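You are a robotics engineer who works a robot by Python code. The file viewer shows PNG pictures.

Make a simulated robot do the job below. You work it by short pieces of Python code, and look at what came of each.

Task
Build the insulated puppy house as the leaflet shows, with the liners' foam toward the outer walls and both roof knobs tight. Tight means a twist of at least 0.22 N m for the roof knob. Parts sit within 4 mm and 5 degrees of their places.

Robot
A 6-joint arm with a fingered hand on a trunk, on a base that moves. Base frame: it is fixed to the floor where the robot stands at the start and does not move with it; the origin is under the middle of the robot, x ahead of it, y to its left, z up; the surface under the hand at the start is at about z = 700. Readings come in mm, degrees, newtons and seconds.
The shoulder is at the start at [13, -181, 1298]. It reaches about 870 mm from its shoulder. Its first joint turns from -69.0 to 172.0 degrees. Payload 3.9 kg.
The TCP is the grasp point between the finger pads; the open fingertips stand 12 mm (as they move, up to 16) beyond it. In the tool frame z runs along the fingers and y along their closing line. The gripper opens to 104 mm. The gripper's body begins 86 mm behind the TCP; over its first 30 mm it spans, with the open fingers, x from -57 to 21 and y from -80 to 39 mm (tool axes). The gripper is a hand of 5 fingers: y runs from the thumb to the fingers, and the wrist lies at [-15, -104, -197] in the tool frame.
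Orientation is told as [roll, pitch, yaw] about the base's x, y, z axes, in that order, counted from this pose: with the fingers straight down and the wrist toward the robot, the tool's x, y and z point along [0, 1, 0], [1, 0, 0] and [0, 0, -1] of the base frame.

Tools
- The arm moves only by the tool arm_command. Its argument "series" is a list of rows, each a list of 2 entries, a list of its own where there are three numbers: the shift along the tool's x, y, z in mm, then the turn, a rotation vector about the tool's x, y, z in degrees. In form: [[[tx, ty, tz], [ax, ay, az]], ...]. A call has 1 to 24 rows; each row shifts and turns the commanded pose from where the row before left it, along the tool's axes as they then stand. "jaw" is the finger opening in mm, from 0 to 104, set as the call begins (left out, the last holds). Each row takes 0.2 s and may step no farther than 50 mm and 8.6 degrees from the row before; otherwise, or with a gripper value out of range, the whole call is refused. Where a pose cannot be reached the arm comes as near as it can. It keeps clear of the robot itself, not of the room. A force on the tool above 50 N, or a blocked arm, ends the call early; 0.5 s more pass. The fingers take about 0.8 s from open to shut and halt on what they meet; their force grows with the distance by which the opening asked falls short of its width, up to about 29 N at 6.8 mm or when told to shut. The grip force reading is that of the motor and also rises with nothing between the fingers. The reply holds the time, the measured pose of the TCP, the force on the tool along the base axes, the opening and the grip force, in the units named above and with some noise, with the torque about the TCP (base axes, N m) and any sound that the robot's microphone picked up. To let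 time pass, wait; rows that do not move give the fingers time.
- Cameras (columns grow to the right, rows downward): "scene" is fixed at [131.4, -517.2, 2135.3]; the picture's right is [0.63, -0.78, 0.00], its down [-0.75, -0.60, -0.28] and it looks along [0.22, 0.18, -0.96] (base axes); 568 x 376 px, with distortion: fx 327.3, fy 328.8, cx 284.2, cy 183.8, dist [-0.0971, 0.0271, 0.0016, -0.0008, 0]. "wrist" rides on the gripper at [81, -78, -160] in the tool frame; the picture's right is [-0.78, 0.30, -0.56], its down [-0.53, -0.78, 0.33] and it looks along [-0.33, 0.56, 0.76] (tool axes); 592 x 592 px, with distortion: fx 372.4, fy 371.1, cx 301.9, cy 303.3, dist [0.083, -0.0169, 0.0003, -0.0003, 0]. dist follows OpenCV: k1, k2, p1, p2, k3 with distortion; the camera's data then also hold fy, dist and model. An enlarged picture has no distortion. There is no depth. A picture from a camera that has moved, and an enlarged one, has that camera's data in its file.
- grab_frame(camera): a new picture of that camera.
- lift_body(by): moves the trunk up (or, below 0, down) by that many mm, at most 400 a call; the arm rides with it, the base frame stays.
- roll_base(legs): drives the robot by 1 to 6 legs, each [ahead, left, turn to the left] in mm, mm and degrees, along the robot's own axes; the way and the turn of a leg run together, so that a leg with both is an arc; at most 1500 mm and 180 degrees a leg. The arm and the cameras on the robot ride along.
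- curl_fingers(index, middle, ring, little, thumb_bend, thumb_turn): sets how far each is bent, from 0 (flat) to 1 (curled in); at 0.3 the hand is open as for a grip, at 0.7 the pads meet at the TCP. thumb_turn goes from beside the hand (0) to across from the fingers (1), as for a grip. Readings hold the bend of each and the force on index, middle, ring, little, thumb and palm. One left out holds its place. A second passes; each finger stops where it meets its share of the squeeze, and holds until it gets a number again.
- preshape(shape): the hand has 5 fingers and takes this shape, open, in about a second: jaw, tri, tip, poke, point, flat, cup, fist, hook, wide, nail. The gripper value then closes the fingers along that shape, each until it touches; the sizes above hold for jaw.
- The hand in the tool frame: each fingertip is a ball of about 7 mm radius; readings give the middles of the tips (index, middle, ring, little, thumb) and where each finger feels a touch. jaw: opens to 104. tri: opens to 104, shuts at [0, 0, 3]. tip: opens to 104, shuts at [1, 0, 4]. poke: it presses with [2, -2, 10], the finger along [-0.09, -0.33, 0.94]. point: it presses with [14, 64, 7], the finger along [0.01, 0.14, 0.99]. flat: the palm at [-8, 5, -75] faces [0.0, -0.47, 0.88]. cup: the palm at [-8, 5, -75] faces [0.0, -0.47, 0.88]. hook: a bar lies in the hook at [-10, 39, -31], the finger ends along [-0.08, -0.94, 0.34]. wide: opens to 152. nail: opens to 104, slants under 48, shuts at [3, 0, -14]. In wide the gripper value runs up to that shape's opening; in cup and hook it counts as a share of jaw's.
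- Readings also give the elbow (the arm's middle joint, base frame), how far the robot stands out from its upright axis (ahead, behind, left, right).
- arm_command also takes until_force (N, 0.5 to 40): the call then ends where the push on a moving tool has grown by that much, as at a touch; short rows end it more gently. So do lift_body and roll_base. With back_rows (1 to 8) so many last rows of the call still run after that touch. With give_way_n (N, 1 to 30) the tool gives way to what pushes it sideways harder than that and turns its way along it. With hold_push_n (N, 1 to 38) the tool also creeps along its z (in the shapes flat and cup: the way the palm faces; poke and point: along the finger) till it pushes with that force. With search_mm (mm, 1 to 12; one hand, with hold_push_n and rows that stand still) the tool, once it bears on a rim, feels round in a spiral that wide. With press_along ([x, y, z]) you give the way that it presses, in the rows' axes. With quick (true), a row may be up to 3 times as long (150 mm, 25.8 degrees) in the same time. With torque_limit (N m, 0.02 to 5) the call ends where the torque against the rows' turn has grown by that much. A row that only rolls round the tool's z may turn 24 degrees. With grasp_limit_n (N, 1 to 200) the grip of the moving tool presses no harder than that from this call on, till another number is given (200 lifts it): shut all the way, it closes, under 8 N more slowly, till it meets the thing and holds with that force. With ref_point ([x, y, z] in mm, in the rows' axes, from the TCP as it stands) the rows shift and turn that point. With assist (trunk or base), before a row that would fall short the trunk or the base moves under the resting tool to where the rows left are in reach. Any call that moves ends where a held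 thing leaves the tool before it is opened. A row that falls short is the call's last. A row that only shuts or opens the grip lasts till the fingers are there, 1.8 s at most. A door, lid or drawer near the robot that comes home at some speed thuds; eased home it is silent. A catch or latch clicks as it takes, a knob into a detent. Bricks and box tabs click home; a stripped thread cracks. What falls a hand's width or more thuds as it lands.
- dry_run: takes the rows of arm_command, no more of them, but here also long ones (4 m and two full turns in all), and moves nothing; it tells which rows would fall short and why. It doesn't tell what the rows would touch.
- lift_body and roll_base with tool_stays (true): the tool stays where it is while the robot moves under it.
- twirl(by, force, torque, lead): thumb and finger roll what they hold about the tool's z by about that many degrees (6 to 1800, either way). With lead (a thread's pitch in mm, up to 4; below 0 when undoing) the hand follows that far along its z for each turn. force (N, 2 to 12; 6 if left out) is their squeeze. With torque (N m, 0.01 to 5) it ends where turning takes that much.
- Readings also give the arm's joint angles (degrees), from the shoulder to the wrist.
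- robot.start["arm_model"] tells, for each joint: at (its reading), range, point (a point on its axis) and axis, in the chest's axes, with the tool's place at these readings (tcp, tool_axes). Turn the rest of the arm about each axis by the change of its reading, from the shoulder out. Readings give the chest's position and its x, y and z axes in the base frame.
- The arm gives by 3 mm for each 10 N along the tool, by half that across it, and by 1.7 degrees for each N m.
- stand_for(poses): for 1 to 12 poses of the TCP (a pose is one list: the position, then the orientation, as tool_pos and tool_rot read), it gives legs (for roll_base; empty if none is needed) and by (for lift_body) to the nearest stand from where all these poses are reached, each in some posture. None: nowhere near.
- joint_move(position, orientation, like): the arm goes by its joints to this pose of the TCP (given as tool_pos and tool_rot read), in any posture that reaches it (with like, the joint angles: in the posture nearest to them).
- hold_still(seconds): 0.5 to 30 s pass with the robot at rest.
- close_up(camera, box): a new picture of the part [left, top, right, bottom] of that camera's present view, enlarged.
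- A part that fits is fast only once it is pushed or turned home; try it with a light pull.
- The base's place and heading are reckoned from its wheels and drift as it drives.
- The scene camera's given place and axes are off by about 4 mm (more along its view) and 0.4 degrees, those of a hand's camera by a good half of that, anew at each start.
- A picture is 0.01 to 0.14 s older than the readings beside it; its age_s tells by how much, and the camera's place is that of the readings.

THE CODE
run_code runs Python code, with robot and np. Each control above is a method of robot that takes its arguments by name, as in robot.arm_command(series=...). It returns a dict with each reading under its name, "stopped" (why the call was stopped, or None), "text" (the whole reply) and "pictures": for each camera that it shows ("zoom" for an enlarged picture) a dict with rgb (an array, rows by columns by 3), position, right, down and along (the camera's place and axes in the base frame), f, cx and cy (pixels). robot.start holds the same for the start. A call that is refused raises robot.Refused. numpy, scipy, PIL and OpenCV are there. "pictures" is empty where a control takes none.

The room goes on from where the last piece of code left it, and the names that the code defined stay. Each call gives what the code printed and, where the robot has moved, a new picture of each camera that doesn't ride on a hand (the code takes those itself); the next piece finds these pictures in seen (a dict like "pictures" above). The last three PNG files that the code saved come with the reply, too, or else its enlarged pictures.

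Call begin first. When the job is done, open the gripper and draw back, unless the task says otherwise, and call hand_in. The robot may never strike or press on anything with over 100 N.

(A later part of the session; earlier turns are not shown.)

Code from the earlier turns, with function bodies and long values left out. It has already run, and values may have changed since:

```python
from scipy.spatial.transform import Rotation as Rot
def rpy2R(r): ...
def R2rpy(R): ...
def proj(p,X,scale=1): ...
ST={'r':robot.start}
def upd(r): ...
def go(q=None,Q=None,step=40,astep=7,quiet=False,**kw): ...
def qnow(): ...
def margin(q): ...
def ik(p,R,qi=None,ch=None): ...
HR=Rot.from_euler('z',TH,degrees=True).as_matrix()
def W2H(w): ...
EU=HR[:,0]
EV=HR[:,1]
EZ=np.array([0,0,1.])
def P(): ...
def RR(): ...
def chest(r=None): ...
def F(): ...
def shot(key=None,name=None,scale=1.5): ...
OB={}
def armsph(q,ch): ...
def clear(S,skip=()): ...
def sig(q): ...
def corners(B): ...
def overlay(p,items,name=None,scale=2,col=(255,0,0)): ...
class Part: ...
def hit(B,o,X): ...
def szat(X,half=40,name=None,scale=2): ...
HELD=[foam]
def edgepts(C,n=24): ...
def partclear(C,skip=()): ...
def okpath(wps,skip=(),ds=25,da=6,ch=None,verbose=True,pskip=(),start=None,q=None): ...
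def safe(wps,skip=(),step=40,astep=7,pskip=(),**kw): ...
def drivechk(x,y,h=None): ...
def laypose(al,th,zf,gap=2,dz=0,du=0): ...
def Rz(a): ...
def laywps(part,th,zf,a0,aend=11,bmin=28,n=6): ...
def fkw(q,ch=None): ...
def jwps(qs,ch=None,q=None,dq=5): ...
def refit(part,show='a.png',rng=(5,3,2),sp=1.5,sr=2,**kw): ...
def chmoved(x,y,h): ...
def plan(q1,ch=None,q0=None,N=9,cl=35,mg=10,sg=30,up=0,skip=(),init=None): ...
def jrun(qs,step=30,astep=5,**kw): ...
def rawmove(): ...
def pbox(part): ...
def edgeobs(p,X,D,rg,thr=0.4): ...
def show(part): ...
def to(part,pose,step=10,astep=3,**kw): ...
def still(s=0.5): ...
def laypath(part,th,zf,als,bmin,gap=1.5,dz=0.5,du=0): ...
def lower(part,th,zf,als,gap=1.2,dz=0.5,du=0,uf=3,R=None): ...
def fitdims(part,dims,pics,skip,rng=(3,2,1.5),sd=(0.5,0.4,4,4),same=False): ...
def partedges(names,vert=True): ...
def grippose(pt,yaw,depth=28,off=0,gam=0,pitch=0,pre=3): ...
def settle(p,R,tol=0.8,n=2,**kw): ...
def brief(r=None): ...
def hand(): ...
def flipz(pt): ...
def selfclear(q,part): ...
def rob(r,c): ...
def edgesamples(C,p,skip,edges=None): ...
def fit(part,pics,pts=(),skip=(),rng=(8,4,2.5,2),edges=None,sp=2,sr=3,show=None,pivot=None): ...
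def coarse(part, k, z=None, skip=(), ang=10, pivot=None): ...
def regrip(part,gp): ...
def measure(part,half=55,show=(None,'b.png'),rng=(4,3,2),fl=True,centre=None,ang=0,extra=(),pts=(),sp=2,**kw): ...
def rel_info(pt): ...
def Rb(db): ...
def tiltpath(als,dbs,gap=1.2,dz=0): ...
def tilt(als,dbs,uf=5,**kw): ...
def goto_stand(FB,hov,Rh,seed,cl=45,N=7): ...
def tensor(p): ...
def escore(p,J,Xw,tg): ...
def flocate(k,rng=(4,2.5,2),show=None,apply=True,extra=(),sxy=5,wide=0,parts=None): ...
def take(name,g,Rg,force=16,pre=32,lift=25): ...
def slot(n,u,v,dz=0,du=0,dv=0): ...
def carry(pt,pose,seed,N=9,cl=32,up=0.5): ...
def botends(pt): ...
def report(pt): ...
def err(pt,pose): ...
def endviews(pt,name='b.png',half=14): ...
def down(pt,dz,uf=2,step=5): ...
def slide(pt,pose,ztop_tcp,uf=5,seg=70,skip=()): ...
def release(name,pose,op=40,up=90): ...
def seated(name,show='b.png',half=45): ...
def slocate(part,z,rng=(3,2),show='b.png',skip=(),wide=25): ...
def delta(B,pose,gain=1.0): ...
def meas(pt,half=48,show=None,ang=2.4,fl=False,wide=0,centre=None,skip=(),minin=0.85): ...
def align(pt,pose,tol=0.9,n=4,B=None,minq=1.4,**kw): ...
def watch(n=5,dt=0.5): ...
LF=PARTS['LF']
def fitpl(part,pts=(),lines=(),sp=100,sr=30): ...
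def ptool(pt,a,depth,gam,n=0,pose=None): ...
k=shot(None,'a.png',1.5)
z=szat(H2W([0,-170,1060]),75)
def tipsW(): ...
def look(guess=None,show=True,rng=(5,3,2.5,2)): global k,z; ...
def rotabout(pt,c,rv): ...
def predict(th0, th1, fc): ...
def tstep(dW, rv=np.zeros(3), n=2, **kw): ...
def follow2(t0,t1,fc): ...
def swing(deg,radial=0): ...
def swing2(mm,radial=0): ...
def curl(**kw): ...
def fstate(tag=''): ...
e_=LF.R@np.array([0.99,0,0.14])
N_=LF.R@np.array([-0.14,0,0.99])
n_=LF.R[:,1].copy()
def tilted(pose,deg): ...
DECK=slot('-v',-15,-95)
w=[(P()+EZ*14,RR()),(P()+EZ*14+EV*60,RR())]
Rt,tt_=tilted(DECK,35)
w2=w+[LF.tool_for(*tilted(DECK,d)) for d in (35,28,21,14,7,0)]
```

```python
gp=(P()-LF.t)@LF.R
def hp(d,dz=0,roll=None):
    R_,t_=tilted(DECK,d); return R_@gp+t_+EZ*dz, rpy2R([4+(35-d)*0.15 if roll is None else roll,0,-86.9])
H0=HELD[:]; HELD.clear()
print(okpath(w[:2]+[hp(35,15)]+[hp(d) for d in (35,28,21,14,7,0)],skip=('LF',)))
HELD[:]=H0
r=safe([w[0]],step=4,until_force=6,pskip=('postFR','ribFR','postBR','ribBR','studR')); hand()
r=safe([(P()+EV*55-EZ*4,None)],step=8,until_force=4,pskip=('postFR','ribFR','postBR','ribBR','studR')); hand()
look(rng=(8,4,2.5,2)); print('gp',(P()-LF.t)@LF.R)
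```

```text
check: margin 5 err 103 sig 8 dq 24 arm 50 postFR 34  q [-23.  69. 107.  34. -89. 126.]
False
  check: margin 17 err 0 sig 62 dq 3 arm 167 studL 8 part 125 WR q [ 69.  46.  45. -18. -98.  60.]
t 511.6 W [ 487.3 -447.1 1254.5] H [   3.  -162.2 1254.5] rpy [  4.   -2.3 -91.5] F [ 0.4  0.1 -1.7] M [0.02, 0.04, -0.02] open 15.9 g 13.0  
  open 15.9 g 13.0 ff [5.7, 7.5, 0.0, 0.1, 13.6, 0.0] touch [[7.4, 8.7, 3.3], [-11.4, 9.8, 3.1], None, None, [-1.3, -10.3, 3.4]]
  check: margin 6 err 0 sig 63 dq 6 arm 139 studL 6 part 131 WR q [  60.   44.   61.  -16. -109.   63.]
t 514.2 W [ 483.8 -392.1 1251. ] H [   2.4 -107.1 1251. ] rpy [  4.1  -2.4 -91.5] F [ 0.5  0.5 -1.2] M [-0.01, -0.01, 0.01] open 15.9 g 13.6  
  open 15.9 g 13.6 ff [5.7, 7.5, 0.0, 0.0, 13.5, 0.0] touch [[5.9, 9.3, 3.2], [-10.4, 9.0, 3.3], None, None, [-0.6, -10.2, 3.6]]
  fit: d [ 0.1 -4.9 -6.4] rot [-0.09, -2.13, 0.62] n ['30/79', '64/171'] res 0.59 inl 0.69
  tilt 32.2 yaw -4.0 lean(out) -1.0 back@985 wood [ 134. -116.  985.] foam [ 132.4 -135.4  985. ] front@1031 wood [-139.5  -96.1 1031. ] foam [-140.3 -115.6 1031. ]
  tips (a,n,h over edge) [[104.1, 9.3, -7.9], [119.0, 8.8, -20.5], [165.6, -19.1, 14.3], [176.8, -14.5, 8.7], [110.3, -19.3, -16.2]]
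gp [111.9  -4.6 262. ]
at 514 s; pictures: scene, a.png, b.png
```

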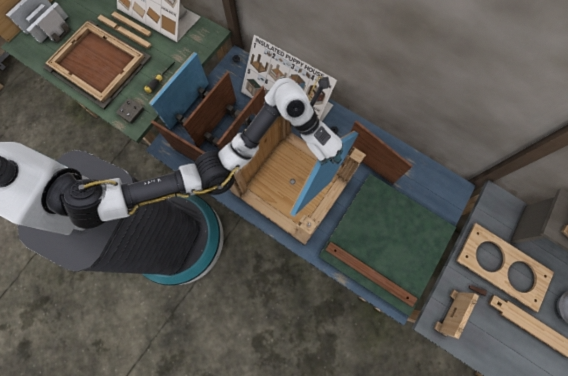

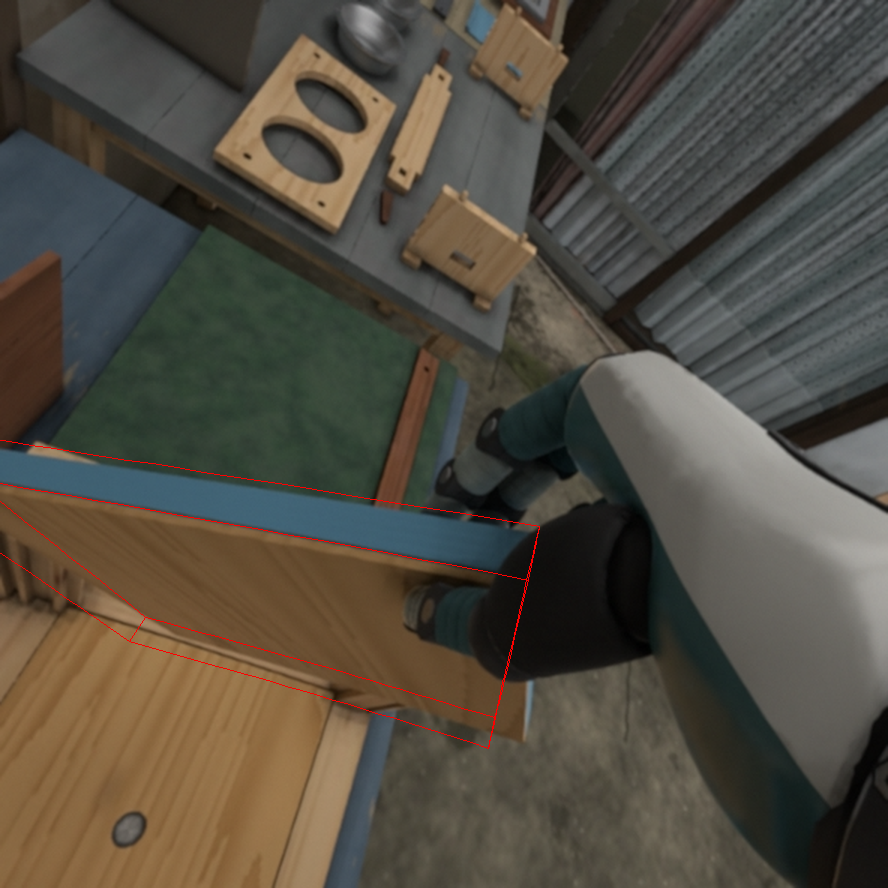

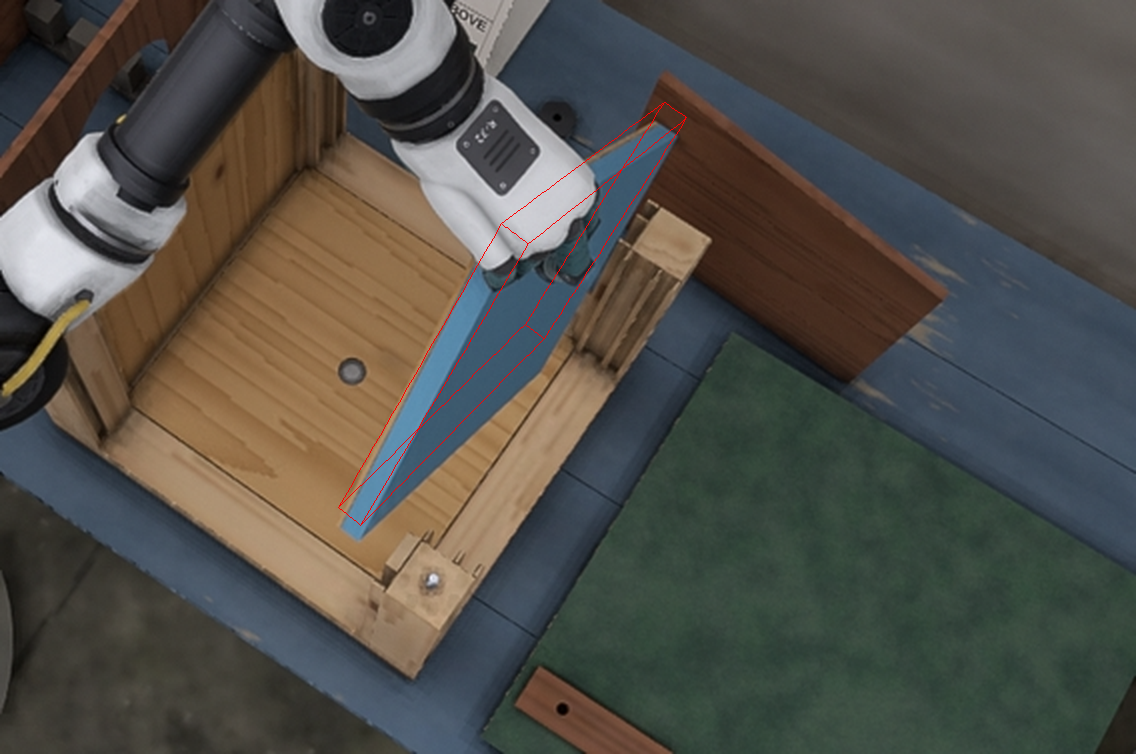

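```python
pts=[(z,(655,121),2,1),(z,(676,136),2,3),(z,(340,524),2,4),(z,(361,540),2,6),(k,(524,741),1.5,4)]
lines=[(k,(0,448),1.5,(3,7)),(k,(400,508),1.5,(3,7)),(k,(200,527),1.5,(1,5)),(k,(300,678),1.5,(0,4)),(z,(470,450),2,(2,6)),(z,(472,262),2,(4,5))]
A=Part(LF.loc,LF.R,LF.t); fitpl(A,pts,lines); look(A,rng=(2.2,2)); LF.attach(); gp=(P()-LF.t)@LF.R; print('gp',gp)
H0=HELD[:]; HELD.clear()
for u0,v0 in ((25,-95),(25,-110),(0,-110)):
  DECK=slot('-v',u0,v0)
  for r0,r1 in ((8,0),(8,-10),(8,8)):
    print(u0,v0,r0,r1,end=''); okpath([hp(38,15,r0)]+[hp(d,0,r1+(r0-r1)*d/38) for d in (38,30,22,14,7,0)],skip=('LF',))
HELD[:]=H0
```

```text
res [ 0.4 -0.4  0.2  1.1  0.5  0.6 -0.8 -0.8 -0.2  0.6 -0.7  0.   0.6  0.9 -0.7  2.  -0.4  0.4 -4.7  5.4  0.2]
  fit: d [-1.8  0.8  3.3] rot [0.12, -0.88, -0.23] n ['68/77', '153/167'] res 0.30 inl 0.96
  tilt 36.5 yaw -3.2 lean(out) -4.3 back@985 wood [ 115.3 -123.6  985. ] foam [ 113.1 -143.1  985. ] front@1031 wood [-129.4 -106.5 1031. ] foam [-128.5 -126.1 1031. ]
  tips (a,n,h over edge) [[100.7, 14.0, -14.6], [114.8, 13.2, -28.1], [165.0, -11.5, 3.9], [175.8, -6.9, -2.8], [106.9, -14.9, -21.7]]
gp [108.6   0.1 255. ]
25 -95 8 0  check: margin 0 err 29 sig 4 dq 22 arm 21 postFR 34  q [  2.  58.  88.  21. -96.  97.]
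25 -95 8 -10  check: margin 0 err 29 sig 3 dq 29 arm 31 postFR 34  q [  16.   49.   76.    9. -104.   81.]
25 -95 8 8  check: margin 0 err 29 sig 4 dq 23 arm 13 postFR 34  q [-15.  71.  96.  32. -84. 116.]
25 -110 8 0  check: margin 0 err 198 sig 4 dq 30 arm 18 postFR 34  q [  2.  59.  86.  22. -94.  96.]
25 -110 8 -10  check: margin 0 err 198 sig 3 dq 30 arm 29 postFR 34  q [  16.   50.   74.    9. -102.   80.]
25 -110 8 8  check: margin 0 err 198 sig 4 dq 30 arm 9 postFR 34  q [-16.  73.  94.  34. -81. 116.]
0 -110 8 0  check: margin 4 err 2 sig 0 dq 25 arm 9 postFR 33  q [-16.  73.  94.  37. -87. 111.]
0 -110 8 -10  check: margin 4 err 2 sig 0 dq 23 arm 16 postFR 33  q [   6.   56.   82.   19. -103.   87.]
0 -110 8 8  check: margin 4 err 57 sig 0 dq 28 arm 12 postFR 34  q [-50. 107. 103.  57. -58. 146.]
at 514 s; pictures: a.png, b.png
```

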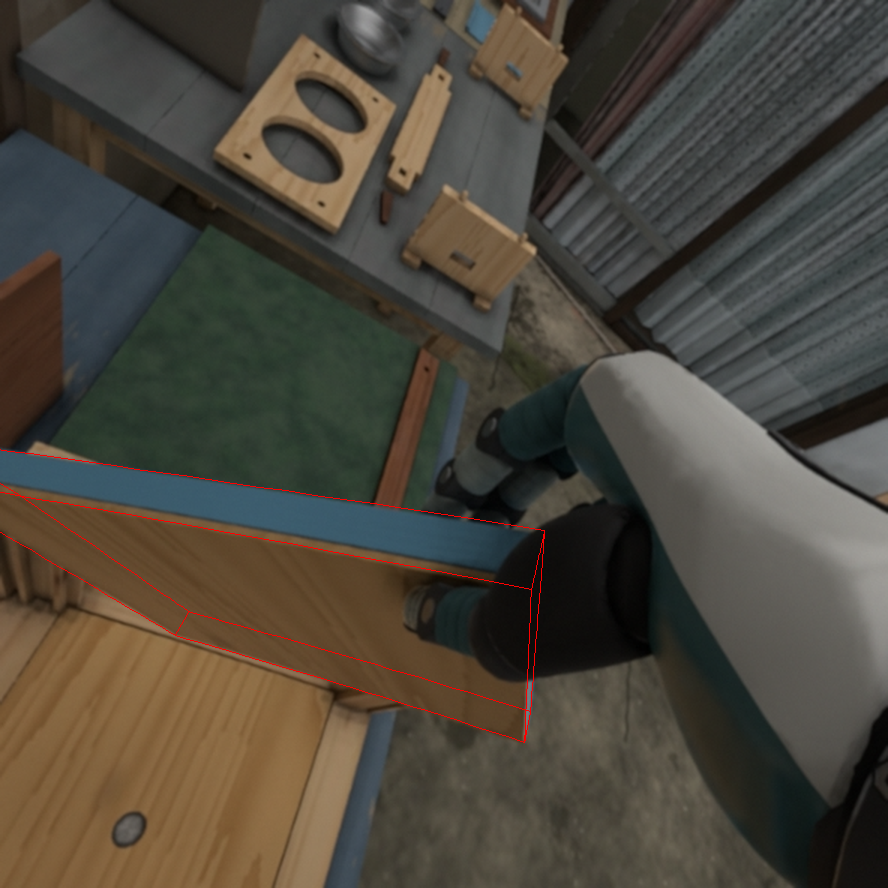

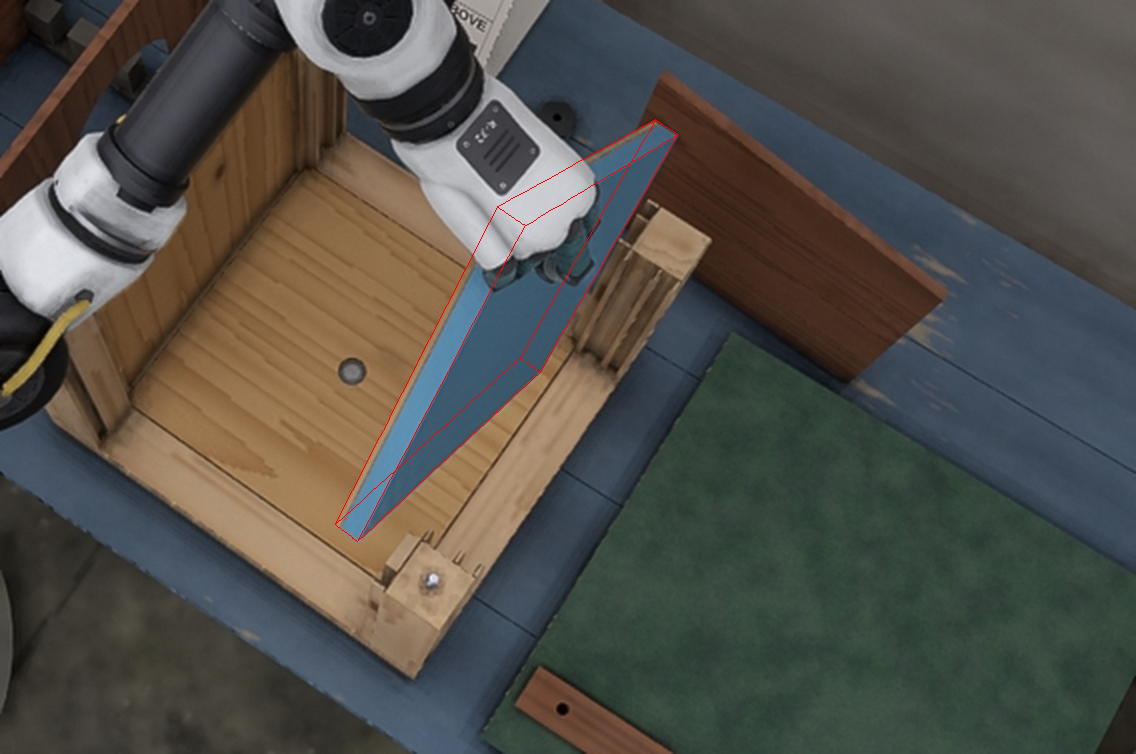

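```python
for u0,v0 in ((15,-85),):
  DECK=slot('-v',u0,v0)
  for d in (36,30,22,14,7,0):
    out=[]
    for ro in (-10,-5,0,5,10,15,20):
        p,R=hp(d,0,ro); q,e=ik(p,R,np.array([45,45,60,0,-90,75.]))
        out.append('%d:%s'%(ro,('s%.0f m%.0f q1=%.0f c%.0f'%(sig(q)[0],margin(q),q[0],clear(armsph(q,chest()),('LF',))[0]) if e<0.5 else 'no')))
    print(d,W2H(p).round(),out)
```

```text
36 [ 104.  -85. 1102.] ['-10:no', '-5:no', '0:no', '5:no', '10:s45 m29 q1=62 c113', '15:s64 m36 q1=55 c93', '20:s76 m36 q1=48 c84']
30 [  67.  -85. 1095.] ['-10:no', '-5:s3 m5 q1=76 c160', '0:s49 m29 q1=61 c109', '5:s66 m27 q1=54 c92', '10:s78 m27 q1=47 c85', '15:s85 m28 q1=42 c87', '20:s89 m30 q1=36 c93']
22 [  20.  -85. 1079.] ['-10:s61 m20 q1=54 c90', '-5:s74 m18 q1=48 c82', '0:s82 m18 q1=42 c84', '5:s86 m19 q1=37 c92', '10:s88 m20 q1=31 c100', '15:s86 m23 q1=25 c111', '20:s81 m27 q1=19 c122']
14 [ -25.  -85. 1057.] ['-10:s83 m11 q1=37 c80', '-5:s86 m12 q1=32 c88', '0:s84 m13 q1=26 c99', '5:s80 m16 q1=20 c93', '10:s71 m19 q1=13 c87', '15:s59 m25 q1=6 c81', '20:s40 m32 q1=-3 c76']
7 [ -61.  -85. 1033.] ['-10:s84 m9 q1=24 c69', '-5:s79 m10 q1=18 c64', '0:s71 m14 q1=12 c59', '5:s59 m18 q1=4 c53', '10:s40 m25 q1=-5 c48', '15:no', '20:no']
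0 [ -94.  -85. 1004.] ['-10:s77 m9 q1=12 c31', '-5:s67 m13 q1=5 c26', '0:s53 m18 q1=-3 c23', '5:s28 m27 q1=-14 c19', '10:no', '15:no', '20:no']
at 514 s; pictures: none, as the robot has not moved
```

```python
DECK=slot('-v',15,-85)
def hp(d,dz=0,roll=None):
    R_,t_=tilted(DECK,d); ro=np.interp(d,[0,7,14,22,30,36],[-5,-3,0,5,9,11]) if roll is None else roll
    return R_@gp+t_+EZ*dz, rpy2R([ro,1.5,-88])
p,R=hp(35,22)
r=safe([(P()+EV*18-EZ*45+EU*20,rpy2R([8,0,-89])),(p,R)],step=10,astep=2,until_force=4,pskip=('deck',)); hand()
def hang(pt,lo=-12,hi=12):
    # search the in-plane slip about the pinch, then fit
    k=shot(); z=szat(pt.c().mean(0),75); best=None; T1,T2=tensor(k),tensor(z)
    for a in np.arange(lo,hi+.1,1.0):
        A=rotabout(pt,P(),pt.R[:,1]*np.radians(a)); s=0
        for pic,T in ((k,T1),(z,T2)):
            W,D,Sil=edgesamples(A.c(),pic,('LF',)); X=W@A.c()
            if len(X)<5: continue
            tg=proj(pic,X+D)-proj(pic,X); tg/=np.linalg.norm(tg,axis=1)[:,None]; s+=escore(pic,T,X[None],tg)[0]
        if best is None or s>best[0]: best=(s,a,A)
    print('  slip',best[1]); return best[2]
def look(guess=None,show=True,rng=(5,3,2.5,2)):
    global k,z
    A=guess or Part(LF.loc,LF.R,LF.t); k=shot(); z=szat(A.c().mean(0),70)
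    fit(A,[k,z],rng=rng,sp=1.5,sr=2,skip=('LF',)); LF.R,LF.t=A.R,A.t; Rh=A.R.T@HR
    if HELD: LF.attach()
    print('  tilt %.1f yaw %.1f lean(out) %.1f'%(np.degrees(np.arcsin(Rh[0,2])),np.degrees(np.arctan2(Rh[1,0],-Rh[1,1])),-np.degrees(np.arcsin(Rh[1,2]))),'bottom corners',W2H(A.c())[[0,2,4,6]].round(1).tolist(),'gp',(P()-A.t)@A.R)
    if show: overlay(k,[A.c()],'a.png',1.5); overlay(z,[A.c()],'b.png',2)
look(hang(LF),rng=(6,4,2.5,2))
```

```text
check: margin 6 err 0 sig 53 dq 8 arm 107 studL 8 part -2 WR q [ 62.  36.  36. -15. -83.  76.]
Traceback (most recent call last):
  File "code150", line 6, in <module>
    r=safe([(P()+EV*18-EZ*45+EU*20,rpy2R([8,0,-89])),(p,R)],step=10,astep=2,until_force=4,pskip=('deck',)); hand()
  File "code58", line 22, in safe
    if not okpath(wps,skip,pskip=pskip): raise Exception('path not ok')
                                         ^^^^^^^^^^^^^^^^^^^^^^^^^^^^^^
Exception: path not ok
at 514 s; pictures: none, as the robot has not moved
```

```python
print(W2H(corners(OB['WR']))[[1,3,5,7]].round())
for u0,v0 in ((0,-55),(-10,-60),(5,-45)):
    DECK=slot('-v',u0,v0); print(u0,v0,[partclear(LF.loc@tilted(DECK,d)[0].T+tilted(DECK,d)[1],('deck','sillB','sillF','table'))[:2] for d in (38,30,20)])
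    H0=HELD[:]; HELD.clear(); okpath([hp(35,22)]+[hp(d) for d in (35,30,22,14,7,0)],skip=('LF',)); HELD[:]=H0
```

```text
[[ 283.  -93.  975.]
 [ 292.  -93.  975.]
 [ 271. -375.  975.]
 [ 280. -375.  975.]]
0 -55 [(28.308909619779627, 'WR'), (36.32166065351268, 'WR'), (66.62649420096791, 'WR')]
  check: margin 6 err 0 sig 58 dq 6 arm 44 postFR 33  q [   0.   57.   95.   23. -106.  100.]
-10 -60 [(23.865676947113446, 'WR'), (40.22579253625112, 'WR'), (72.25000000000004, 'postBR')]
  check: margin 6 err 0 sig 45 dq 6 arm 38 postFR 33  q [  -5.   62.   98.   29. -104.  104.]
5 -45 [(38.257188243908494, 'WR'), (42.20418326915192, 'WR'), (67.27447105927929, 'WR')]
  check: margin 5 err 0 sig 65 dq 6 arm 54 postFR 33  q [   3.   54.   95.   20. -108.   98.]
at 514 s; pictures: none, as the robot has not moved
```

```python
DECK=slot('-v',3,-48)
def hang(pt,lo=-12,hi=12):
    k=shot(); z=szat(pt.c().mean(0),75); best=None; T1,T2=tensor(k),tensor(z)
    for a in np.arange(lo,hi+.1,1.0):
        A=rotabout(pt,P(),pt.R[:,1]*np.radians(a)); s=0
        for pic,T in ((k,T1),(z,T2)):
            W,D,Sil=edgesamples(A.c(),pic,('LF',)); X=W@A.c()
            if len(X)<5: continue
            tg=proj(pic,X+D)-proj(pic,X); tg/=np.linalg.norm(tg,axis=1)[:,None]; s+=escore(pic,T,X[None],tg)[0]
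        if best is None or s>best[0]: best=(s,a,A)
    print('  slip',best[1]); return best[2]
def look(guess=None,show=True,rng=(5,3,2.5,2)):
    global k,z
    A=guess or Part(LF.loc,LF.R,LF.t); k=shot(); z=szat(A.c().mean(0),70)
    fit(A,[k,z],rng=rng,sp=1.5,sr=2,skip=('LF',)); LF.R,LF.t=A.R,A.t; Rh=A.R.T@HR
    if HELD: LF.attach()
    print('  tilt %.1f yaw %.1f lean(out) %.1f'%(np.degrees(np.arcsin(Rh[0,2])),np.degrees(np.arctan2(Rh[1,0],-Rh[1,1])),-np.degrees(np.arcsin(Rh[1,2]))),'bottom corners',W2H(A.c())[[0,2,4,6]].round(1).tolist(),'gp',(P()-A.t)@A.R)
    if show: overlay(k,[A.c()],'a.png',1.5); overlay(z,[A.c()],'b.png',2)
p,R=hp(35,20)
r=safe([(P()+EV*15-EZ*60+EU*25,rpy2R([8,0,-89])),(P()+EV*55-EZ*100+EU*55,R),(p,R)],step=10,astep=2,until_force=4,pskip=('deck',)); hand()
look(hang(LF),rng=(6,4,2.5,2))
```

```text
check: margin 6 err 0 sig 81 dq 6 arm 82 studL 8 part 10 postBR q [ 53.  35.  53. -12. -92.  78.]
t 521.6 W [ 562.9 -329.9 1121.3] H [  84.9  -49.3 1121.3] rpy [ 10.6   1.4 -88.2] F [-0.3 -0.2 -2.1] M [-0.01, 0.04, 0.04] open 15.9 g 13.1  
  open 15.9 g 13.1 ff [5.5, 8.0, 0.0, 0.0, 13.6, 0.1] touch [[6.9, 7.7, 2.9], [-10.8, 10.0, 2.8], None, None, [-0.8, -11.0, 4.3]]
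  slip -3.0
  fit: d [-1.   1.2  1. ] rot [-1.18, -0.61, -0.36] n ['73/82', '154/167'] res 0.25 inl 0.98
  tilt 32.5 yaw -0.5 lean(out) -1.9 bottom corners [[157.8, -50.2, 772.9], [157.6, -69.7, 773.5], [-80.5, -43.2, 924.5], [-80.6, -62.7, 925.2]] gp [107.3   1.4 254.6]
at 522 s; pictures: scene, a.png, b.png
```

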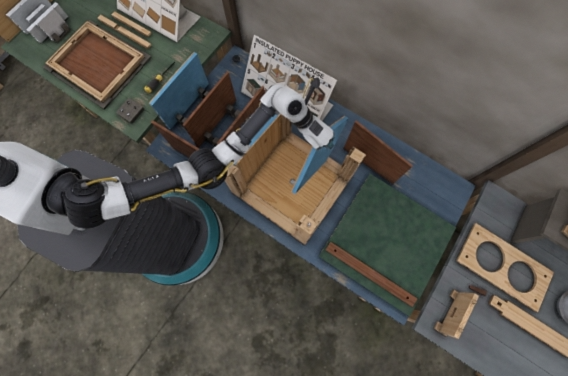

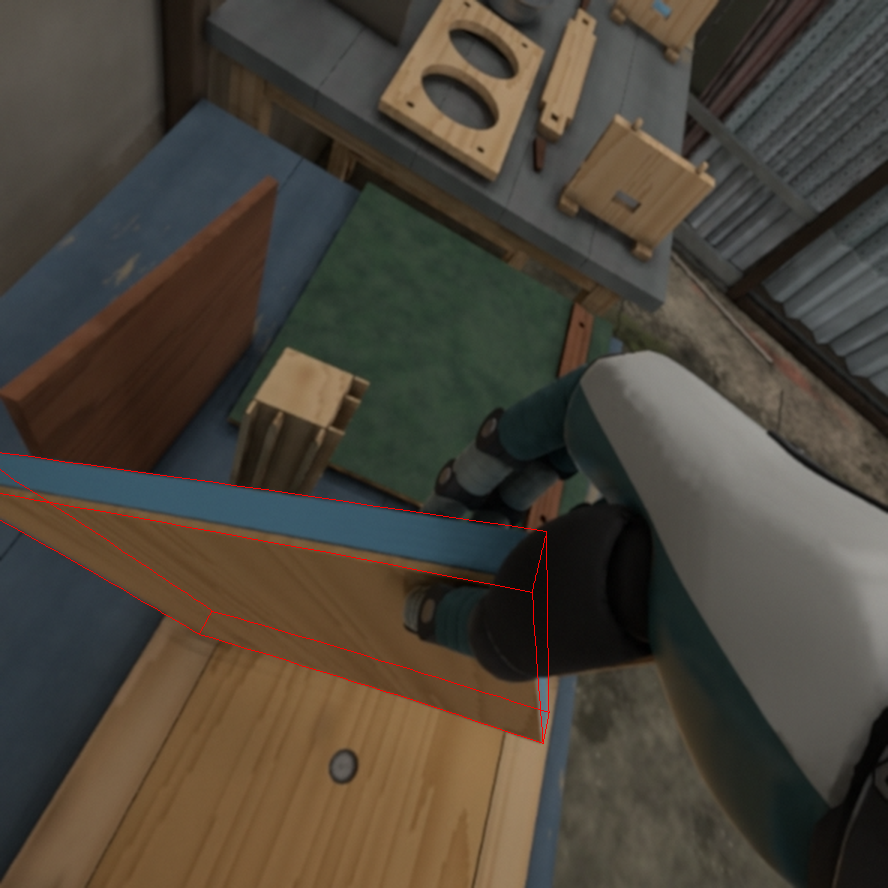

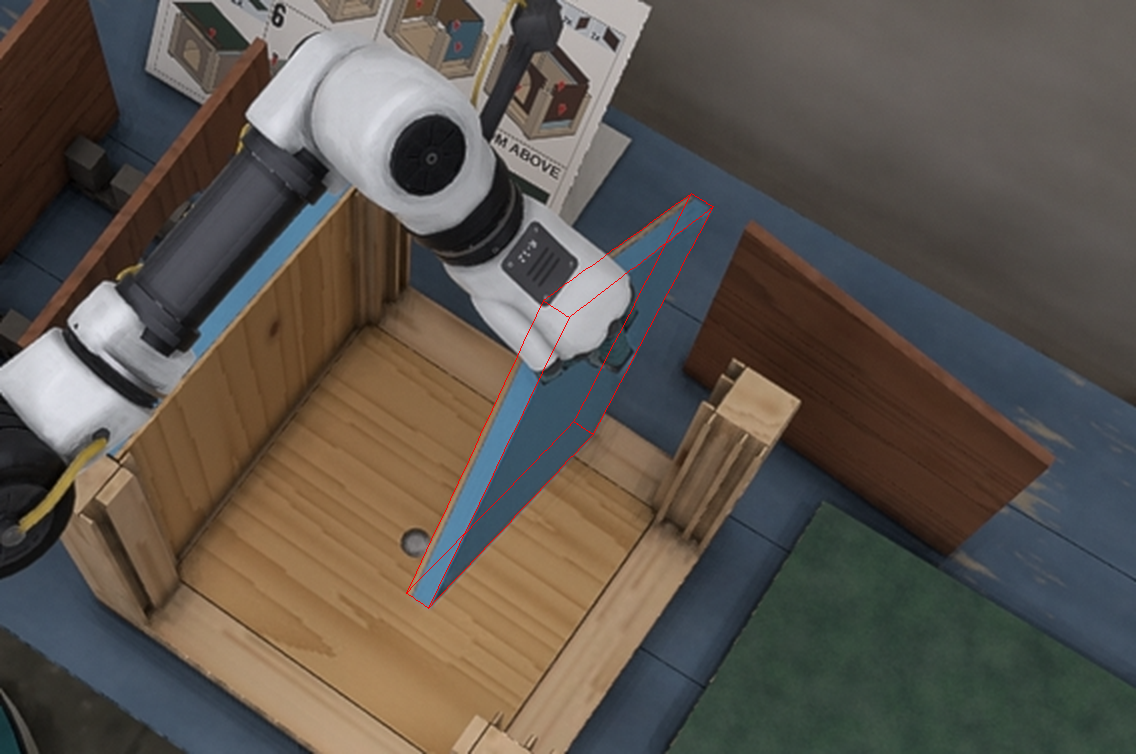

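```python
r=go(P()-EZ*10,rpy2R([10.6,3.0,-87.8]),step=5,astep=1,until_force=3); LF.follow()
r=go(P()-EZ*20,None,step=2,until_force=1.5); LF.follow(); still(); print(F(),W2H(LF.c())[[0,2]])
CN=(LF.c()[0]+LF.c()[2])/2; rad=np.linalg.norm(P()-CN); print(W2H(CN),rad)
tilt=np.degrees(np.arcsin(LF.R[:,0]@EZ)); print(tilt)
def arcstep(deg):
    global tilt
    a=(P()-CN)/np.linalg.norm(P()-CN); fr=F()@a+1.8*a[2]   # radial push of the floor on the corner
    G=Rot.from_rotvec(-EV*np.radians(deg)).as_matrix(); d=G@(P()-CN)+CN-P()+a*np.clip((fr-1.6)*0.3,-0.8,1.2)
    ro0=R2rpy(RR())[0]; ro=np.interp(tilt-deg,[0,7,14,22,30,36],[-3,-1,2,6,10,11])
    tstep(d,EV*np.radians(ro0-ro),n=3,until_force=8); tilt-=deg; print('     tilt~%.1f radial %.1f r %.1f roll %.1f'%(tilt,fr,np.linalg.norm(P()-CN),R2rpy(RR())[0]))
    return rotabout(LF,CN,-EV*np.radians(deg))
for i in range(4):
    g=arcstep(3); LF.R,LF.t=g.R,g.t
    if ST['r']['stopped']: break
look(hang(LF,-5,5),rng=(6,4,2.5,2))
```

```text
t 522.4 W [ 564.1 -328.6 1112.1] H [  86.1  -48.1 1112.1] rpy [ 10.5   3.1 -87.6] F [ 0.3 -0.1 -2.5] M [-0.01, 0.03, 0.0] open 15.9 g 13.7  
t 524.8 W [ 564.3 -329.4 1098.1] H [  86.2  -48.9 1098.1] rpy [ 10.6   3.1 -87.6] F [-0.  -0.1 -1. ] M [0.01, 0.04, 0.0] open 15.9 g 14.3 STOP: stopped in row 9: the force on the tool changed by as much as was asked; the commanded pose now lies on the row's line, as far along as the tool got
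[ 0.2 -0.3 -1.3] [[159.3 -38.8 749.9]
 [159.3 -58.3 749.9]]
[159.3 -48.5 749.9] 355.81876300518985
32.45451569045351
  H [  67.7  -48.2 1093.9] F(H) [-0.7 -0.7  1.1] ff [6.1, 7.7, 0.1, 0.0, 13.8, 0.1] 
     tilt~29.5 radial 0.5 r 356.0 roll 9.7
  H [  48.3  -47.5 1088.1] F(H) [-0.2 -0.8 -0.5] ff [6.8, 6.9, 0.0, 0.0, 13.8, 0.0] 
     tilt~26.5 radial 3.0 r 355.9 roll 8.3
  H [  31.8  -48.  1081.9] F(H) [-0.5  0.7 -0.2] ff [7.2, 6.5, 0.0, 0.0, 13.6, 0.1] 
     tilt~23.5 radial 1.3 r 355.6 roll 6.7
  H [  14.1  -49.6 1074.2] F(H) [ 0.1 -0.3  0.2] ff [7.4, 6.5, 0.0, 0.1, 13.7, 0.0] 
     tilt~20.5 radial 1.7 r 355.3 roll 5.2
  slip -2.0
  fit: d [-0.9  0.1  0.3] rot [-0.65, -1.28, 0.95] n ['54/63', '144/170'] res 0.28 inl 0.95
  tilt 21.2 yaw 1.0 lean(out) -0.9 bottom corners [[153.9, -40.4, 748.1], [154.3, -59.9, 748.5], [-109.4, -43.4, 850.4], [-109.1, -62.9, 850.7]] gp [107.1   2.2 253.2]
at 531 s; pictures: scene, a.png, b.png
```

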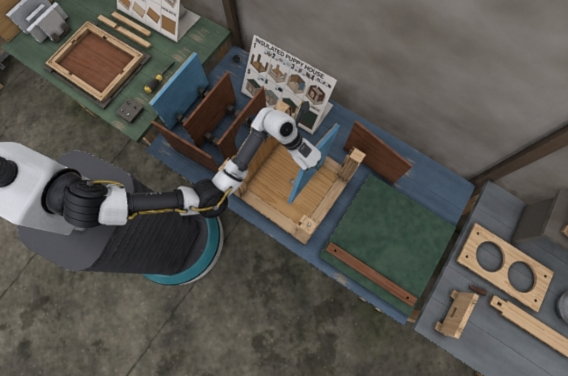

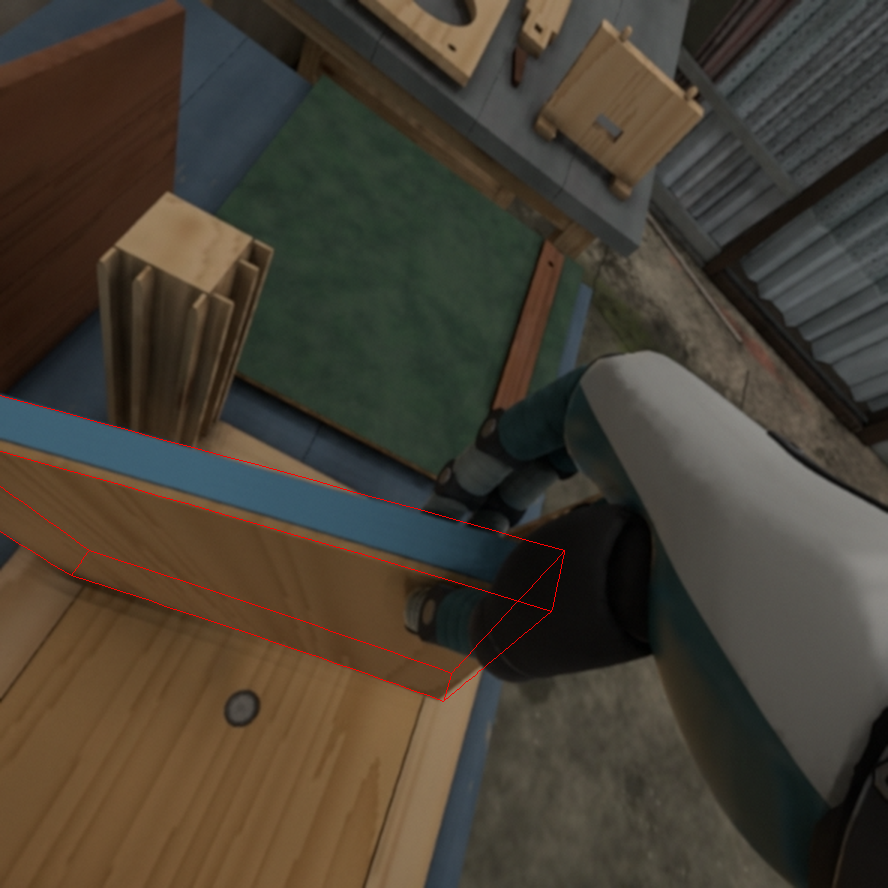

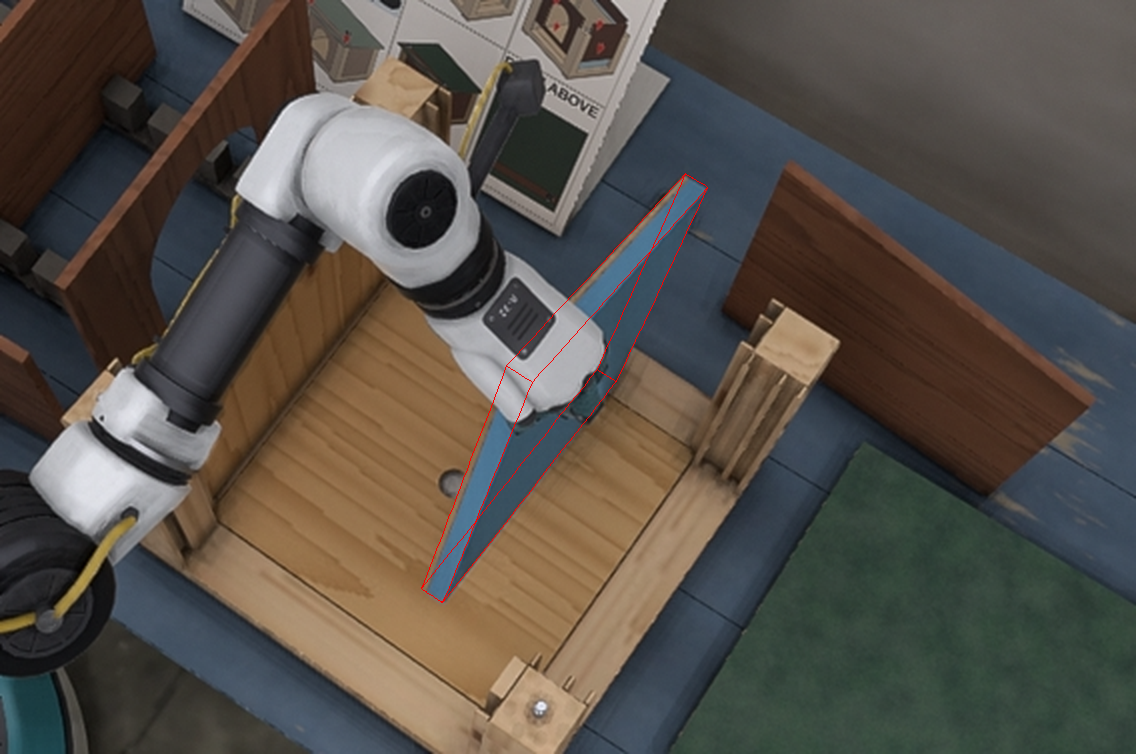

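```python
CN=(LF.c()[0]+LF.c()[2])/2; CN[2]=749.5; tilt=21.2
wps=[]
for d in (3,9,15,21):
    G=Rot.from_rotvec(-EV*np.radians(d)).as_matrix(); wps.append((G@(P()-CN)+CN,rpy2R([np.interp(tilt-d,[0,7,14,22,30,36],[-3,-1,2,6,10,11]),3,-87.6])))
H0=HELD[:]; HELD.clear(); ok=okpath(wps,skip=('LF',)); HELD[:]=H0
if ok:
  for i in range(6):
    g=arcstep(3); LF.R,LF.t=g.R,g.t
    if ST['r']['stopped']: break
  look(hang(LF,-5,5),rng=(6,4,2.5,2)); print(qnow())
```

```text
check: margin 8 err 0 sig 66 dq 5 arm 49 postFR 34  q [   4.   54.   93.   21. -105.   98.]
  H [  -3.6  -49.2 1068.3] F(H) [ 0.3 -0.3 -1.3] ff [7.3, 6.2, 0.0, 0.0, 13.4, 0.0] 
     tilt~18.2 radial 1.8 r 355.7 roll 4.1
  H [ -19.2  -49.4 1058.6] F(H) [-0.1 -0.1  0.5] ff [7.5, 6.3, 0.0, 0.0, 13.7, 0.0] 
     tilt~15.2 radial 0.3 r 354.4 roll 2.7
  H [ -35.6  -49.  1049.4] F(H) [-1.2  0.  -1. ] ff [7.5, 6.4, 0.1, 0.0, 13.8, 0.1] 
     tilt~12.2 radial 2.1 r 354.9 roll 1.3
  H [ -49.5  -50.5 1038.5] F(H) [ 0.8  1.  -0.4] ff [7.6, 6.0, 0.0, 0.0, 13.6, 0.0] 
     tilt~9.2 radial 1.3 r 353.5 roll -0.2
  H [ -65.7  -49.8 1028.5] F(H) [ 0.4 -0.7 -0.7] ff [7.7, 6.1, 0.0, 0.1, 13.7, 0.0] 
     tilt~6.2 radial 0.7 r 355.2 roll -1.4
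  H [ -79.4  -49.2 1015.4] F(H) [-0.3 -0.5 -0.6] ff [7.9, 5.9, 0.0, 0.0, 13.7, 0.0] 
     tilt~3.2 radial 0.6 r 353.8 roll -2.0
  slip 0.0
  fit: d [ 1.2 -1.5 -1.7] rot [0.59, 0.1, 0.36] n ['48/51', '127/157'] res 0.41 inl 0.87
  tilt 3.3 yaw 1.0 lean(out) -0.6 bottom corners [[155.1, -37.8, 746.3], [155.5, -57.3, 746.5], [-126.9, -42.7, 762.4], [-126.5, -62.2, 762.6]] gp [108.4   0.2 255.2]
[   8.3   52.5   91.8   18.4 -107.3   95.4]
at 539 s; pictures: scene, a.png, b.png
```

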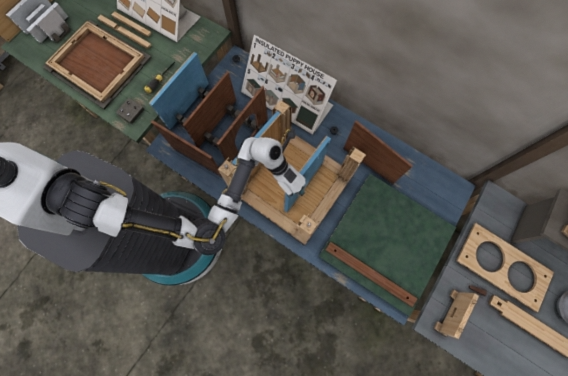

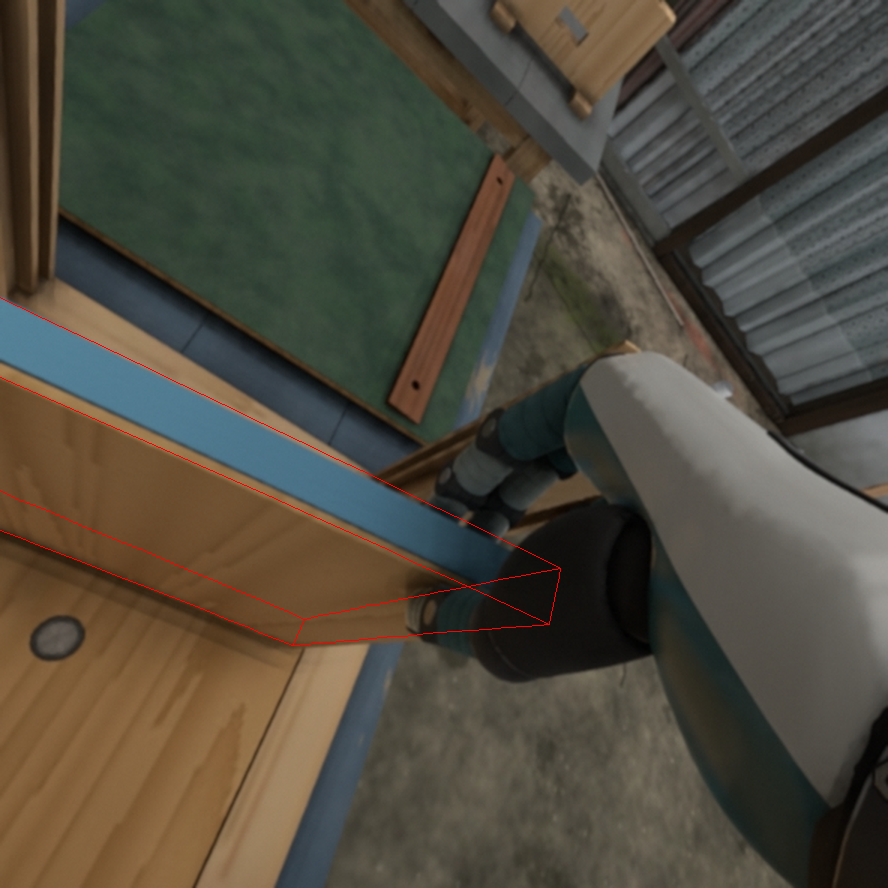

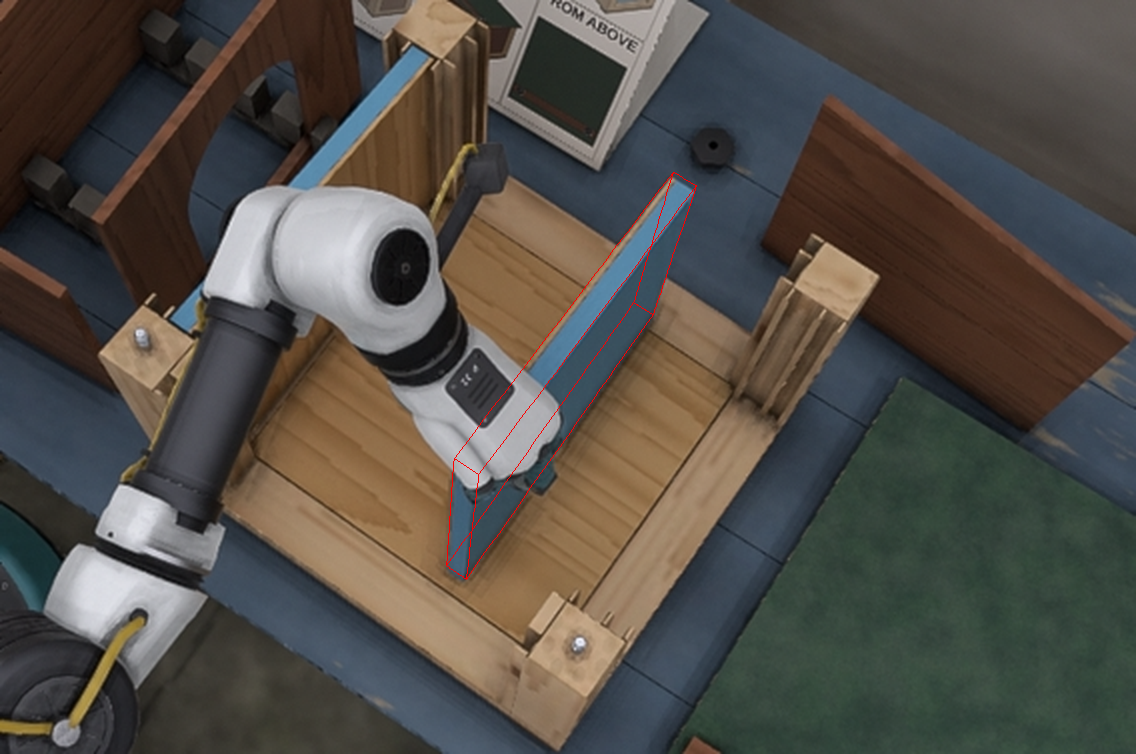

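```python
g=arcstep(2.4); LF.R,LF.t=g.R,g.t
tstep(-EZ*10-EU*6,n=8,until_force=2.5); still(); print(F())
g=rotabout(LF,CN,-EV*np.radians(0.9)); look(g,show=False,rng=(4,2.5,2))
```

```text
H [ -92.2  -49.9 1004.9] F(H) [-0.5 -0.3 -1.1] ff [7.9, 5.8, 0.0, 0.1, 13.5, 0.1] 
     tilt~0.8 radial 1.1 r 354.8 roll -2.6
  H [ -93.1  -49.  1003.2] F(H) [-0.3  0.3 -0.1] ff [7.9, 5.9, 0.1, 0.0, 13.7, 0.1] stopped in row 5: the force on the tool changed by as much as was asked; the commanded pose now lies on the row's line, as far along as the tool got
[-0.2 -0.4  0.1]
  fit: d [ 0.8  0.4 -1.4] rot [0.79, -0.46, -0.38] n ['34/34', '95/126'] res 0.27 inl 0.96
  tilt -0.5 yaw 0.6 lean(out) 0.1 bottom corners [[158.4, -35.7, 747.2], [158.7, -55.2, 747.2], [-124.0, -38.7, 744.6], [-123.8, -58.2, 744.6]] gp [108.    0.3 258.3]
at 542 s; pictures: scene, 743_zoom.png
```

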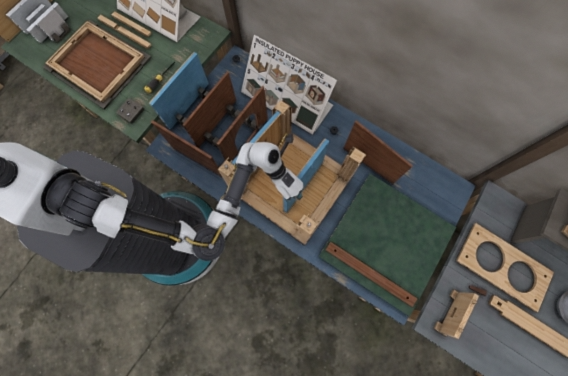

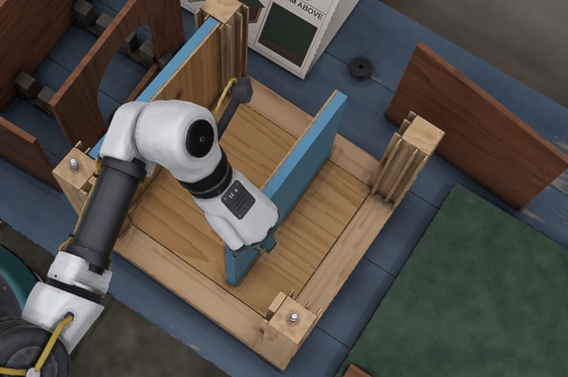

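```python
HELD.clear(); c0=LF.c()[[0,2,4,6]].mean(0); c0[2]=749; nn=LF.R[:,1]*[1,1,0]; nn/=np.linalg.norm(nn); LF.R=np.array([np.cross(nn,EZ),nn,EZ]).T; LF.t=c0
print('tcp in part',(P()-LF.t)@LF.R)
curl(index=0.6,middle=0.6,thumb_bend=0.585); print(ST['r']['fingertips'])
p,R=ptool(LF,4.5,27,0); R=rpy2R([0,2,R2rpy(R)[2]-1]); print(R2rpy(R))
r=safe([(p,R)],skip=('LF',),step=8,astep=1,until_force=2); settle(p,R); fstate()
look(rng=(4,2.5,2))
```

```text
tcp in part [110.4   0.8 254.2]
{'index': 0.6, 'middle': 0.6, 'thumb_bend': 0.585} bend [0.6, 0.6, 0.97, 0.96, 0.59, 1.0] ff [0.0, 0.1, 0.1, 0.0, 0.0, 0.0] F [0.6 0.  0.3] 
    part I,M,R,T [[105.1, 21.4, -23.6], [122.6, 21.0, -25.0], [131.0, -9.0, 38.9], [108.6, -22.4, -19.8]]
[[6.2, 20.2, 4.2], [-11.3, 20.4, 4.0], [-23.9, -12.8, -58.8], [-35.3, -8.0, -62.0], [1.0, -23.6, 2.6]]
[  0.    2.  -87.3]
  check: margin 9 err 0 sig 67 dq 8 arm 30 studL 10  q [ 33.  35.  58.  -6. -91.  82.]
t 549.0 W [ 492.8 -332.   979.6] H [ 14.7 -47.6 979.6] rpy [  0.1   1.6 -87.4] F [ 0.2 -0.4  0.9] M [0.03, 0.0, -0.01] open 29.4 g 0.1  
 bend [0.6, 0.6, 0.97, 0.96, 0.59, 1.0] ff [0.1, 0.0, 0.1, 0.0, 0.0, 0.0] F [0.5 0.1 0. ] 
    part I,M,R,T [[-1.3, 20.7, -30.8], [16.2, 20.7, -33.0], [28.3, -10.2, 29.3], [3.3, -23.0, -28.2]]
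  fit: d [-1.4 -1.1  0.7] rot [0.16, 0.26, -0.51] n ['37/54', '126/174'] res 0.44 inl 0.82
  tilt 0.2 yaw 0.1 lean(out) 0.2 bottom corners [[156.1, -37.3, 749.1], [156.2, -56.8, 749.0], [-126.4, -37.8, 750.3], [-126.3, -57.3, 750.2]] gp [  3.2  -0.4 230.7]
at 550 s; pictures: scene, a.png, b.png
```

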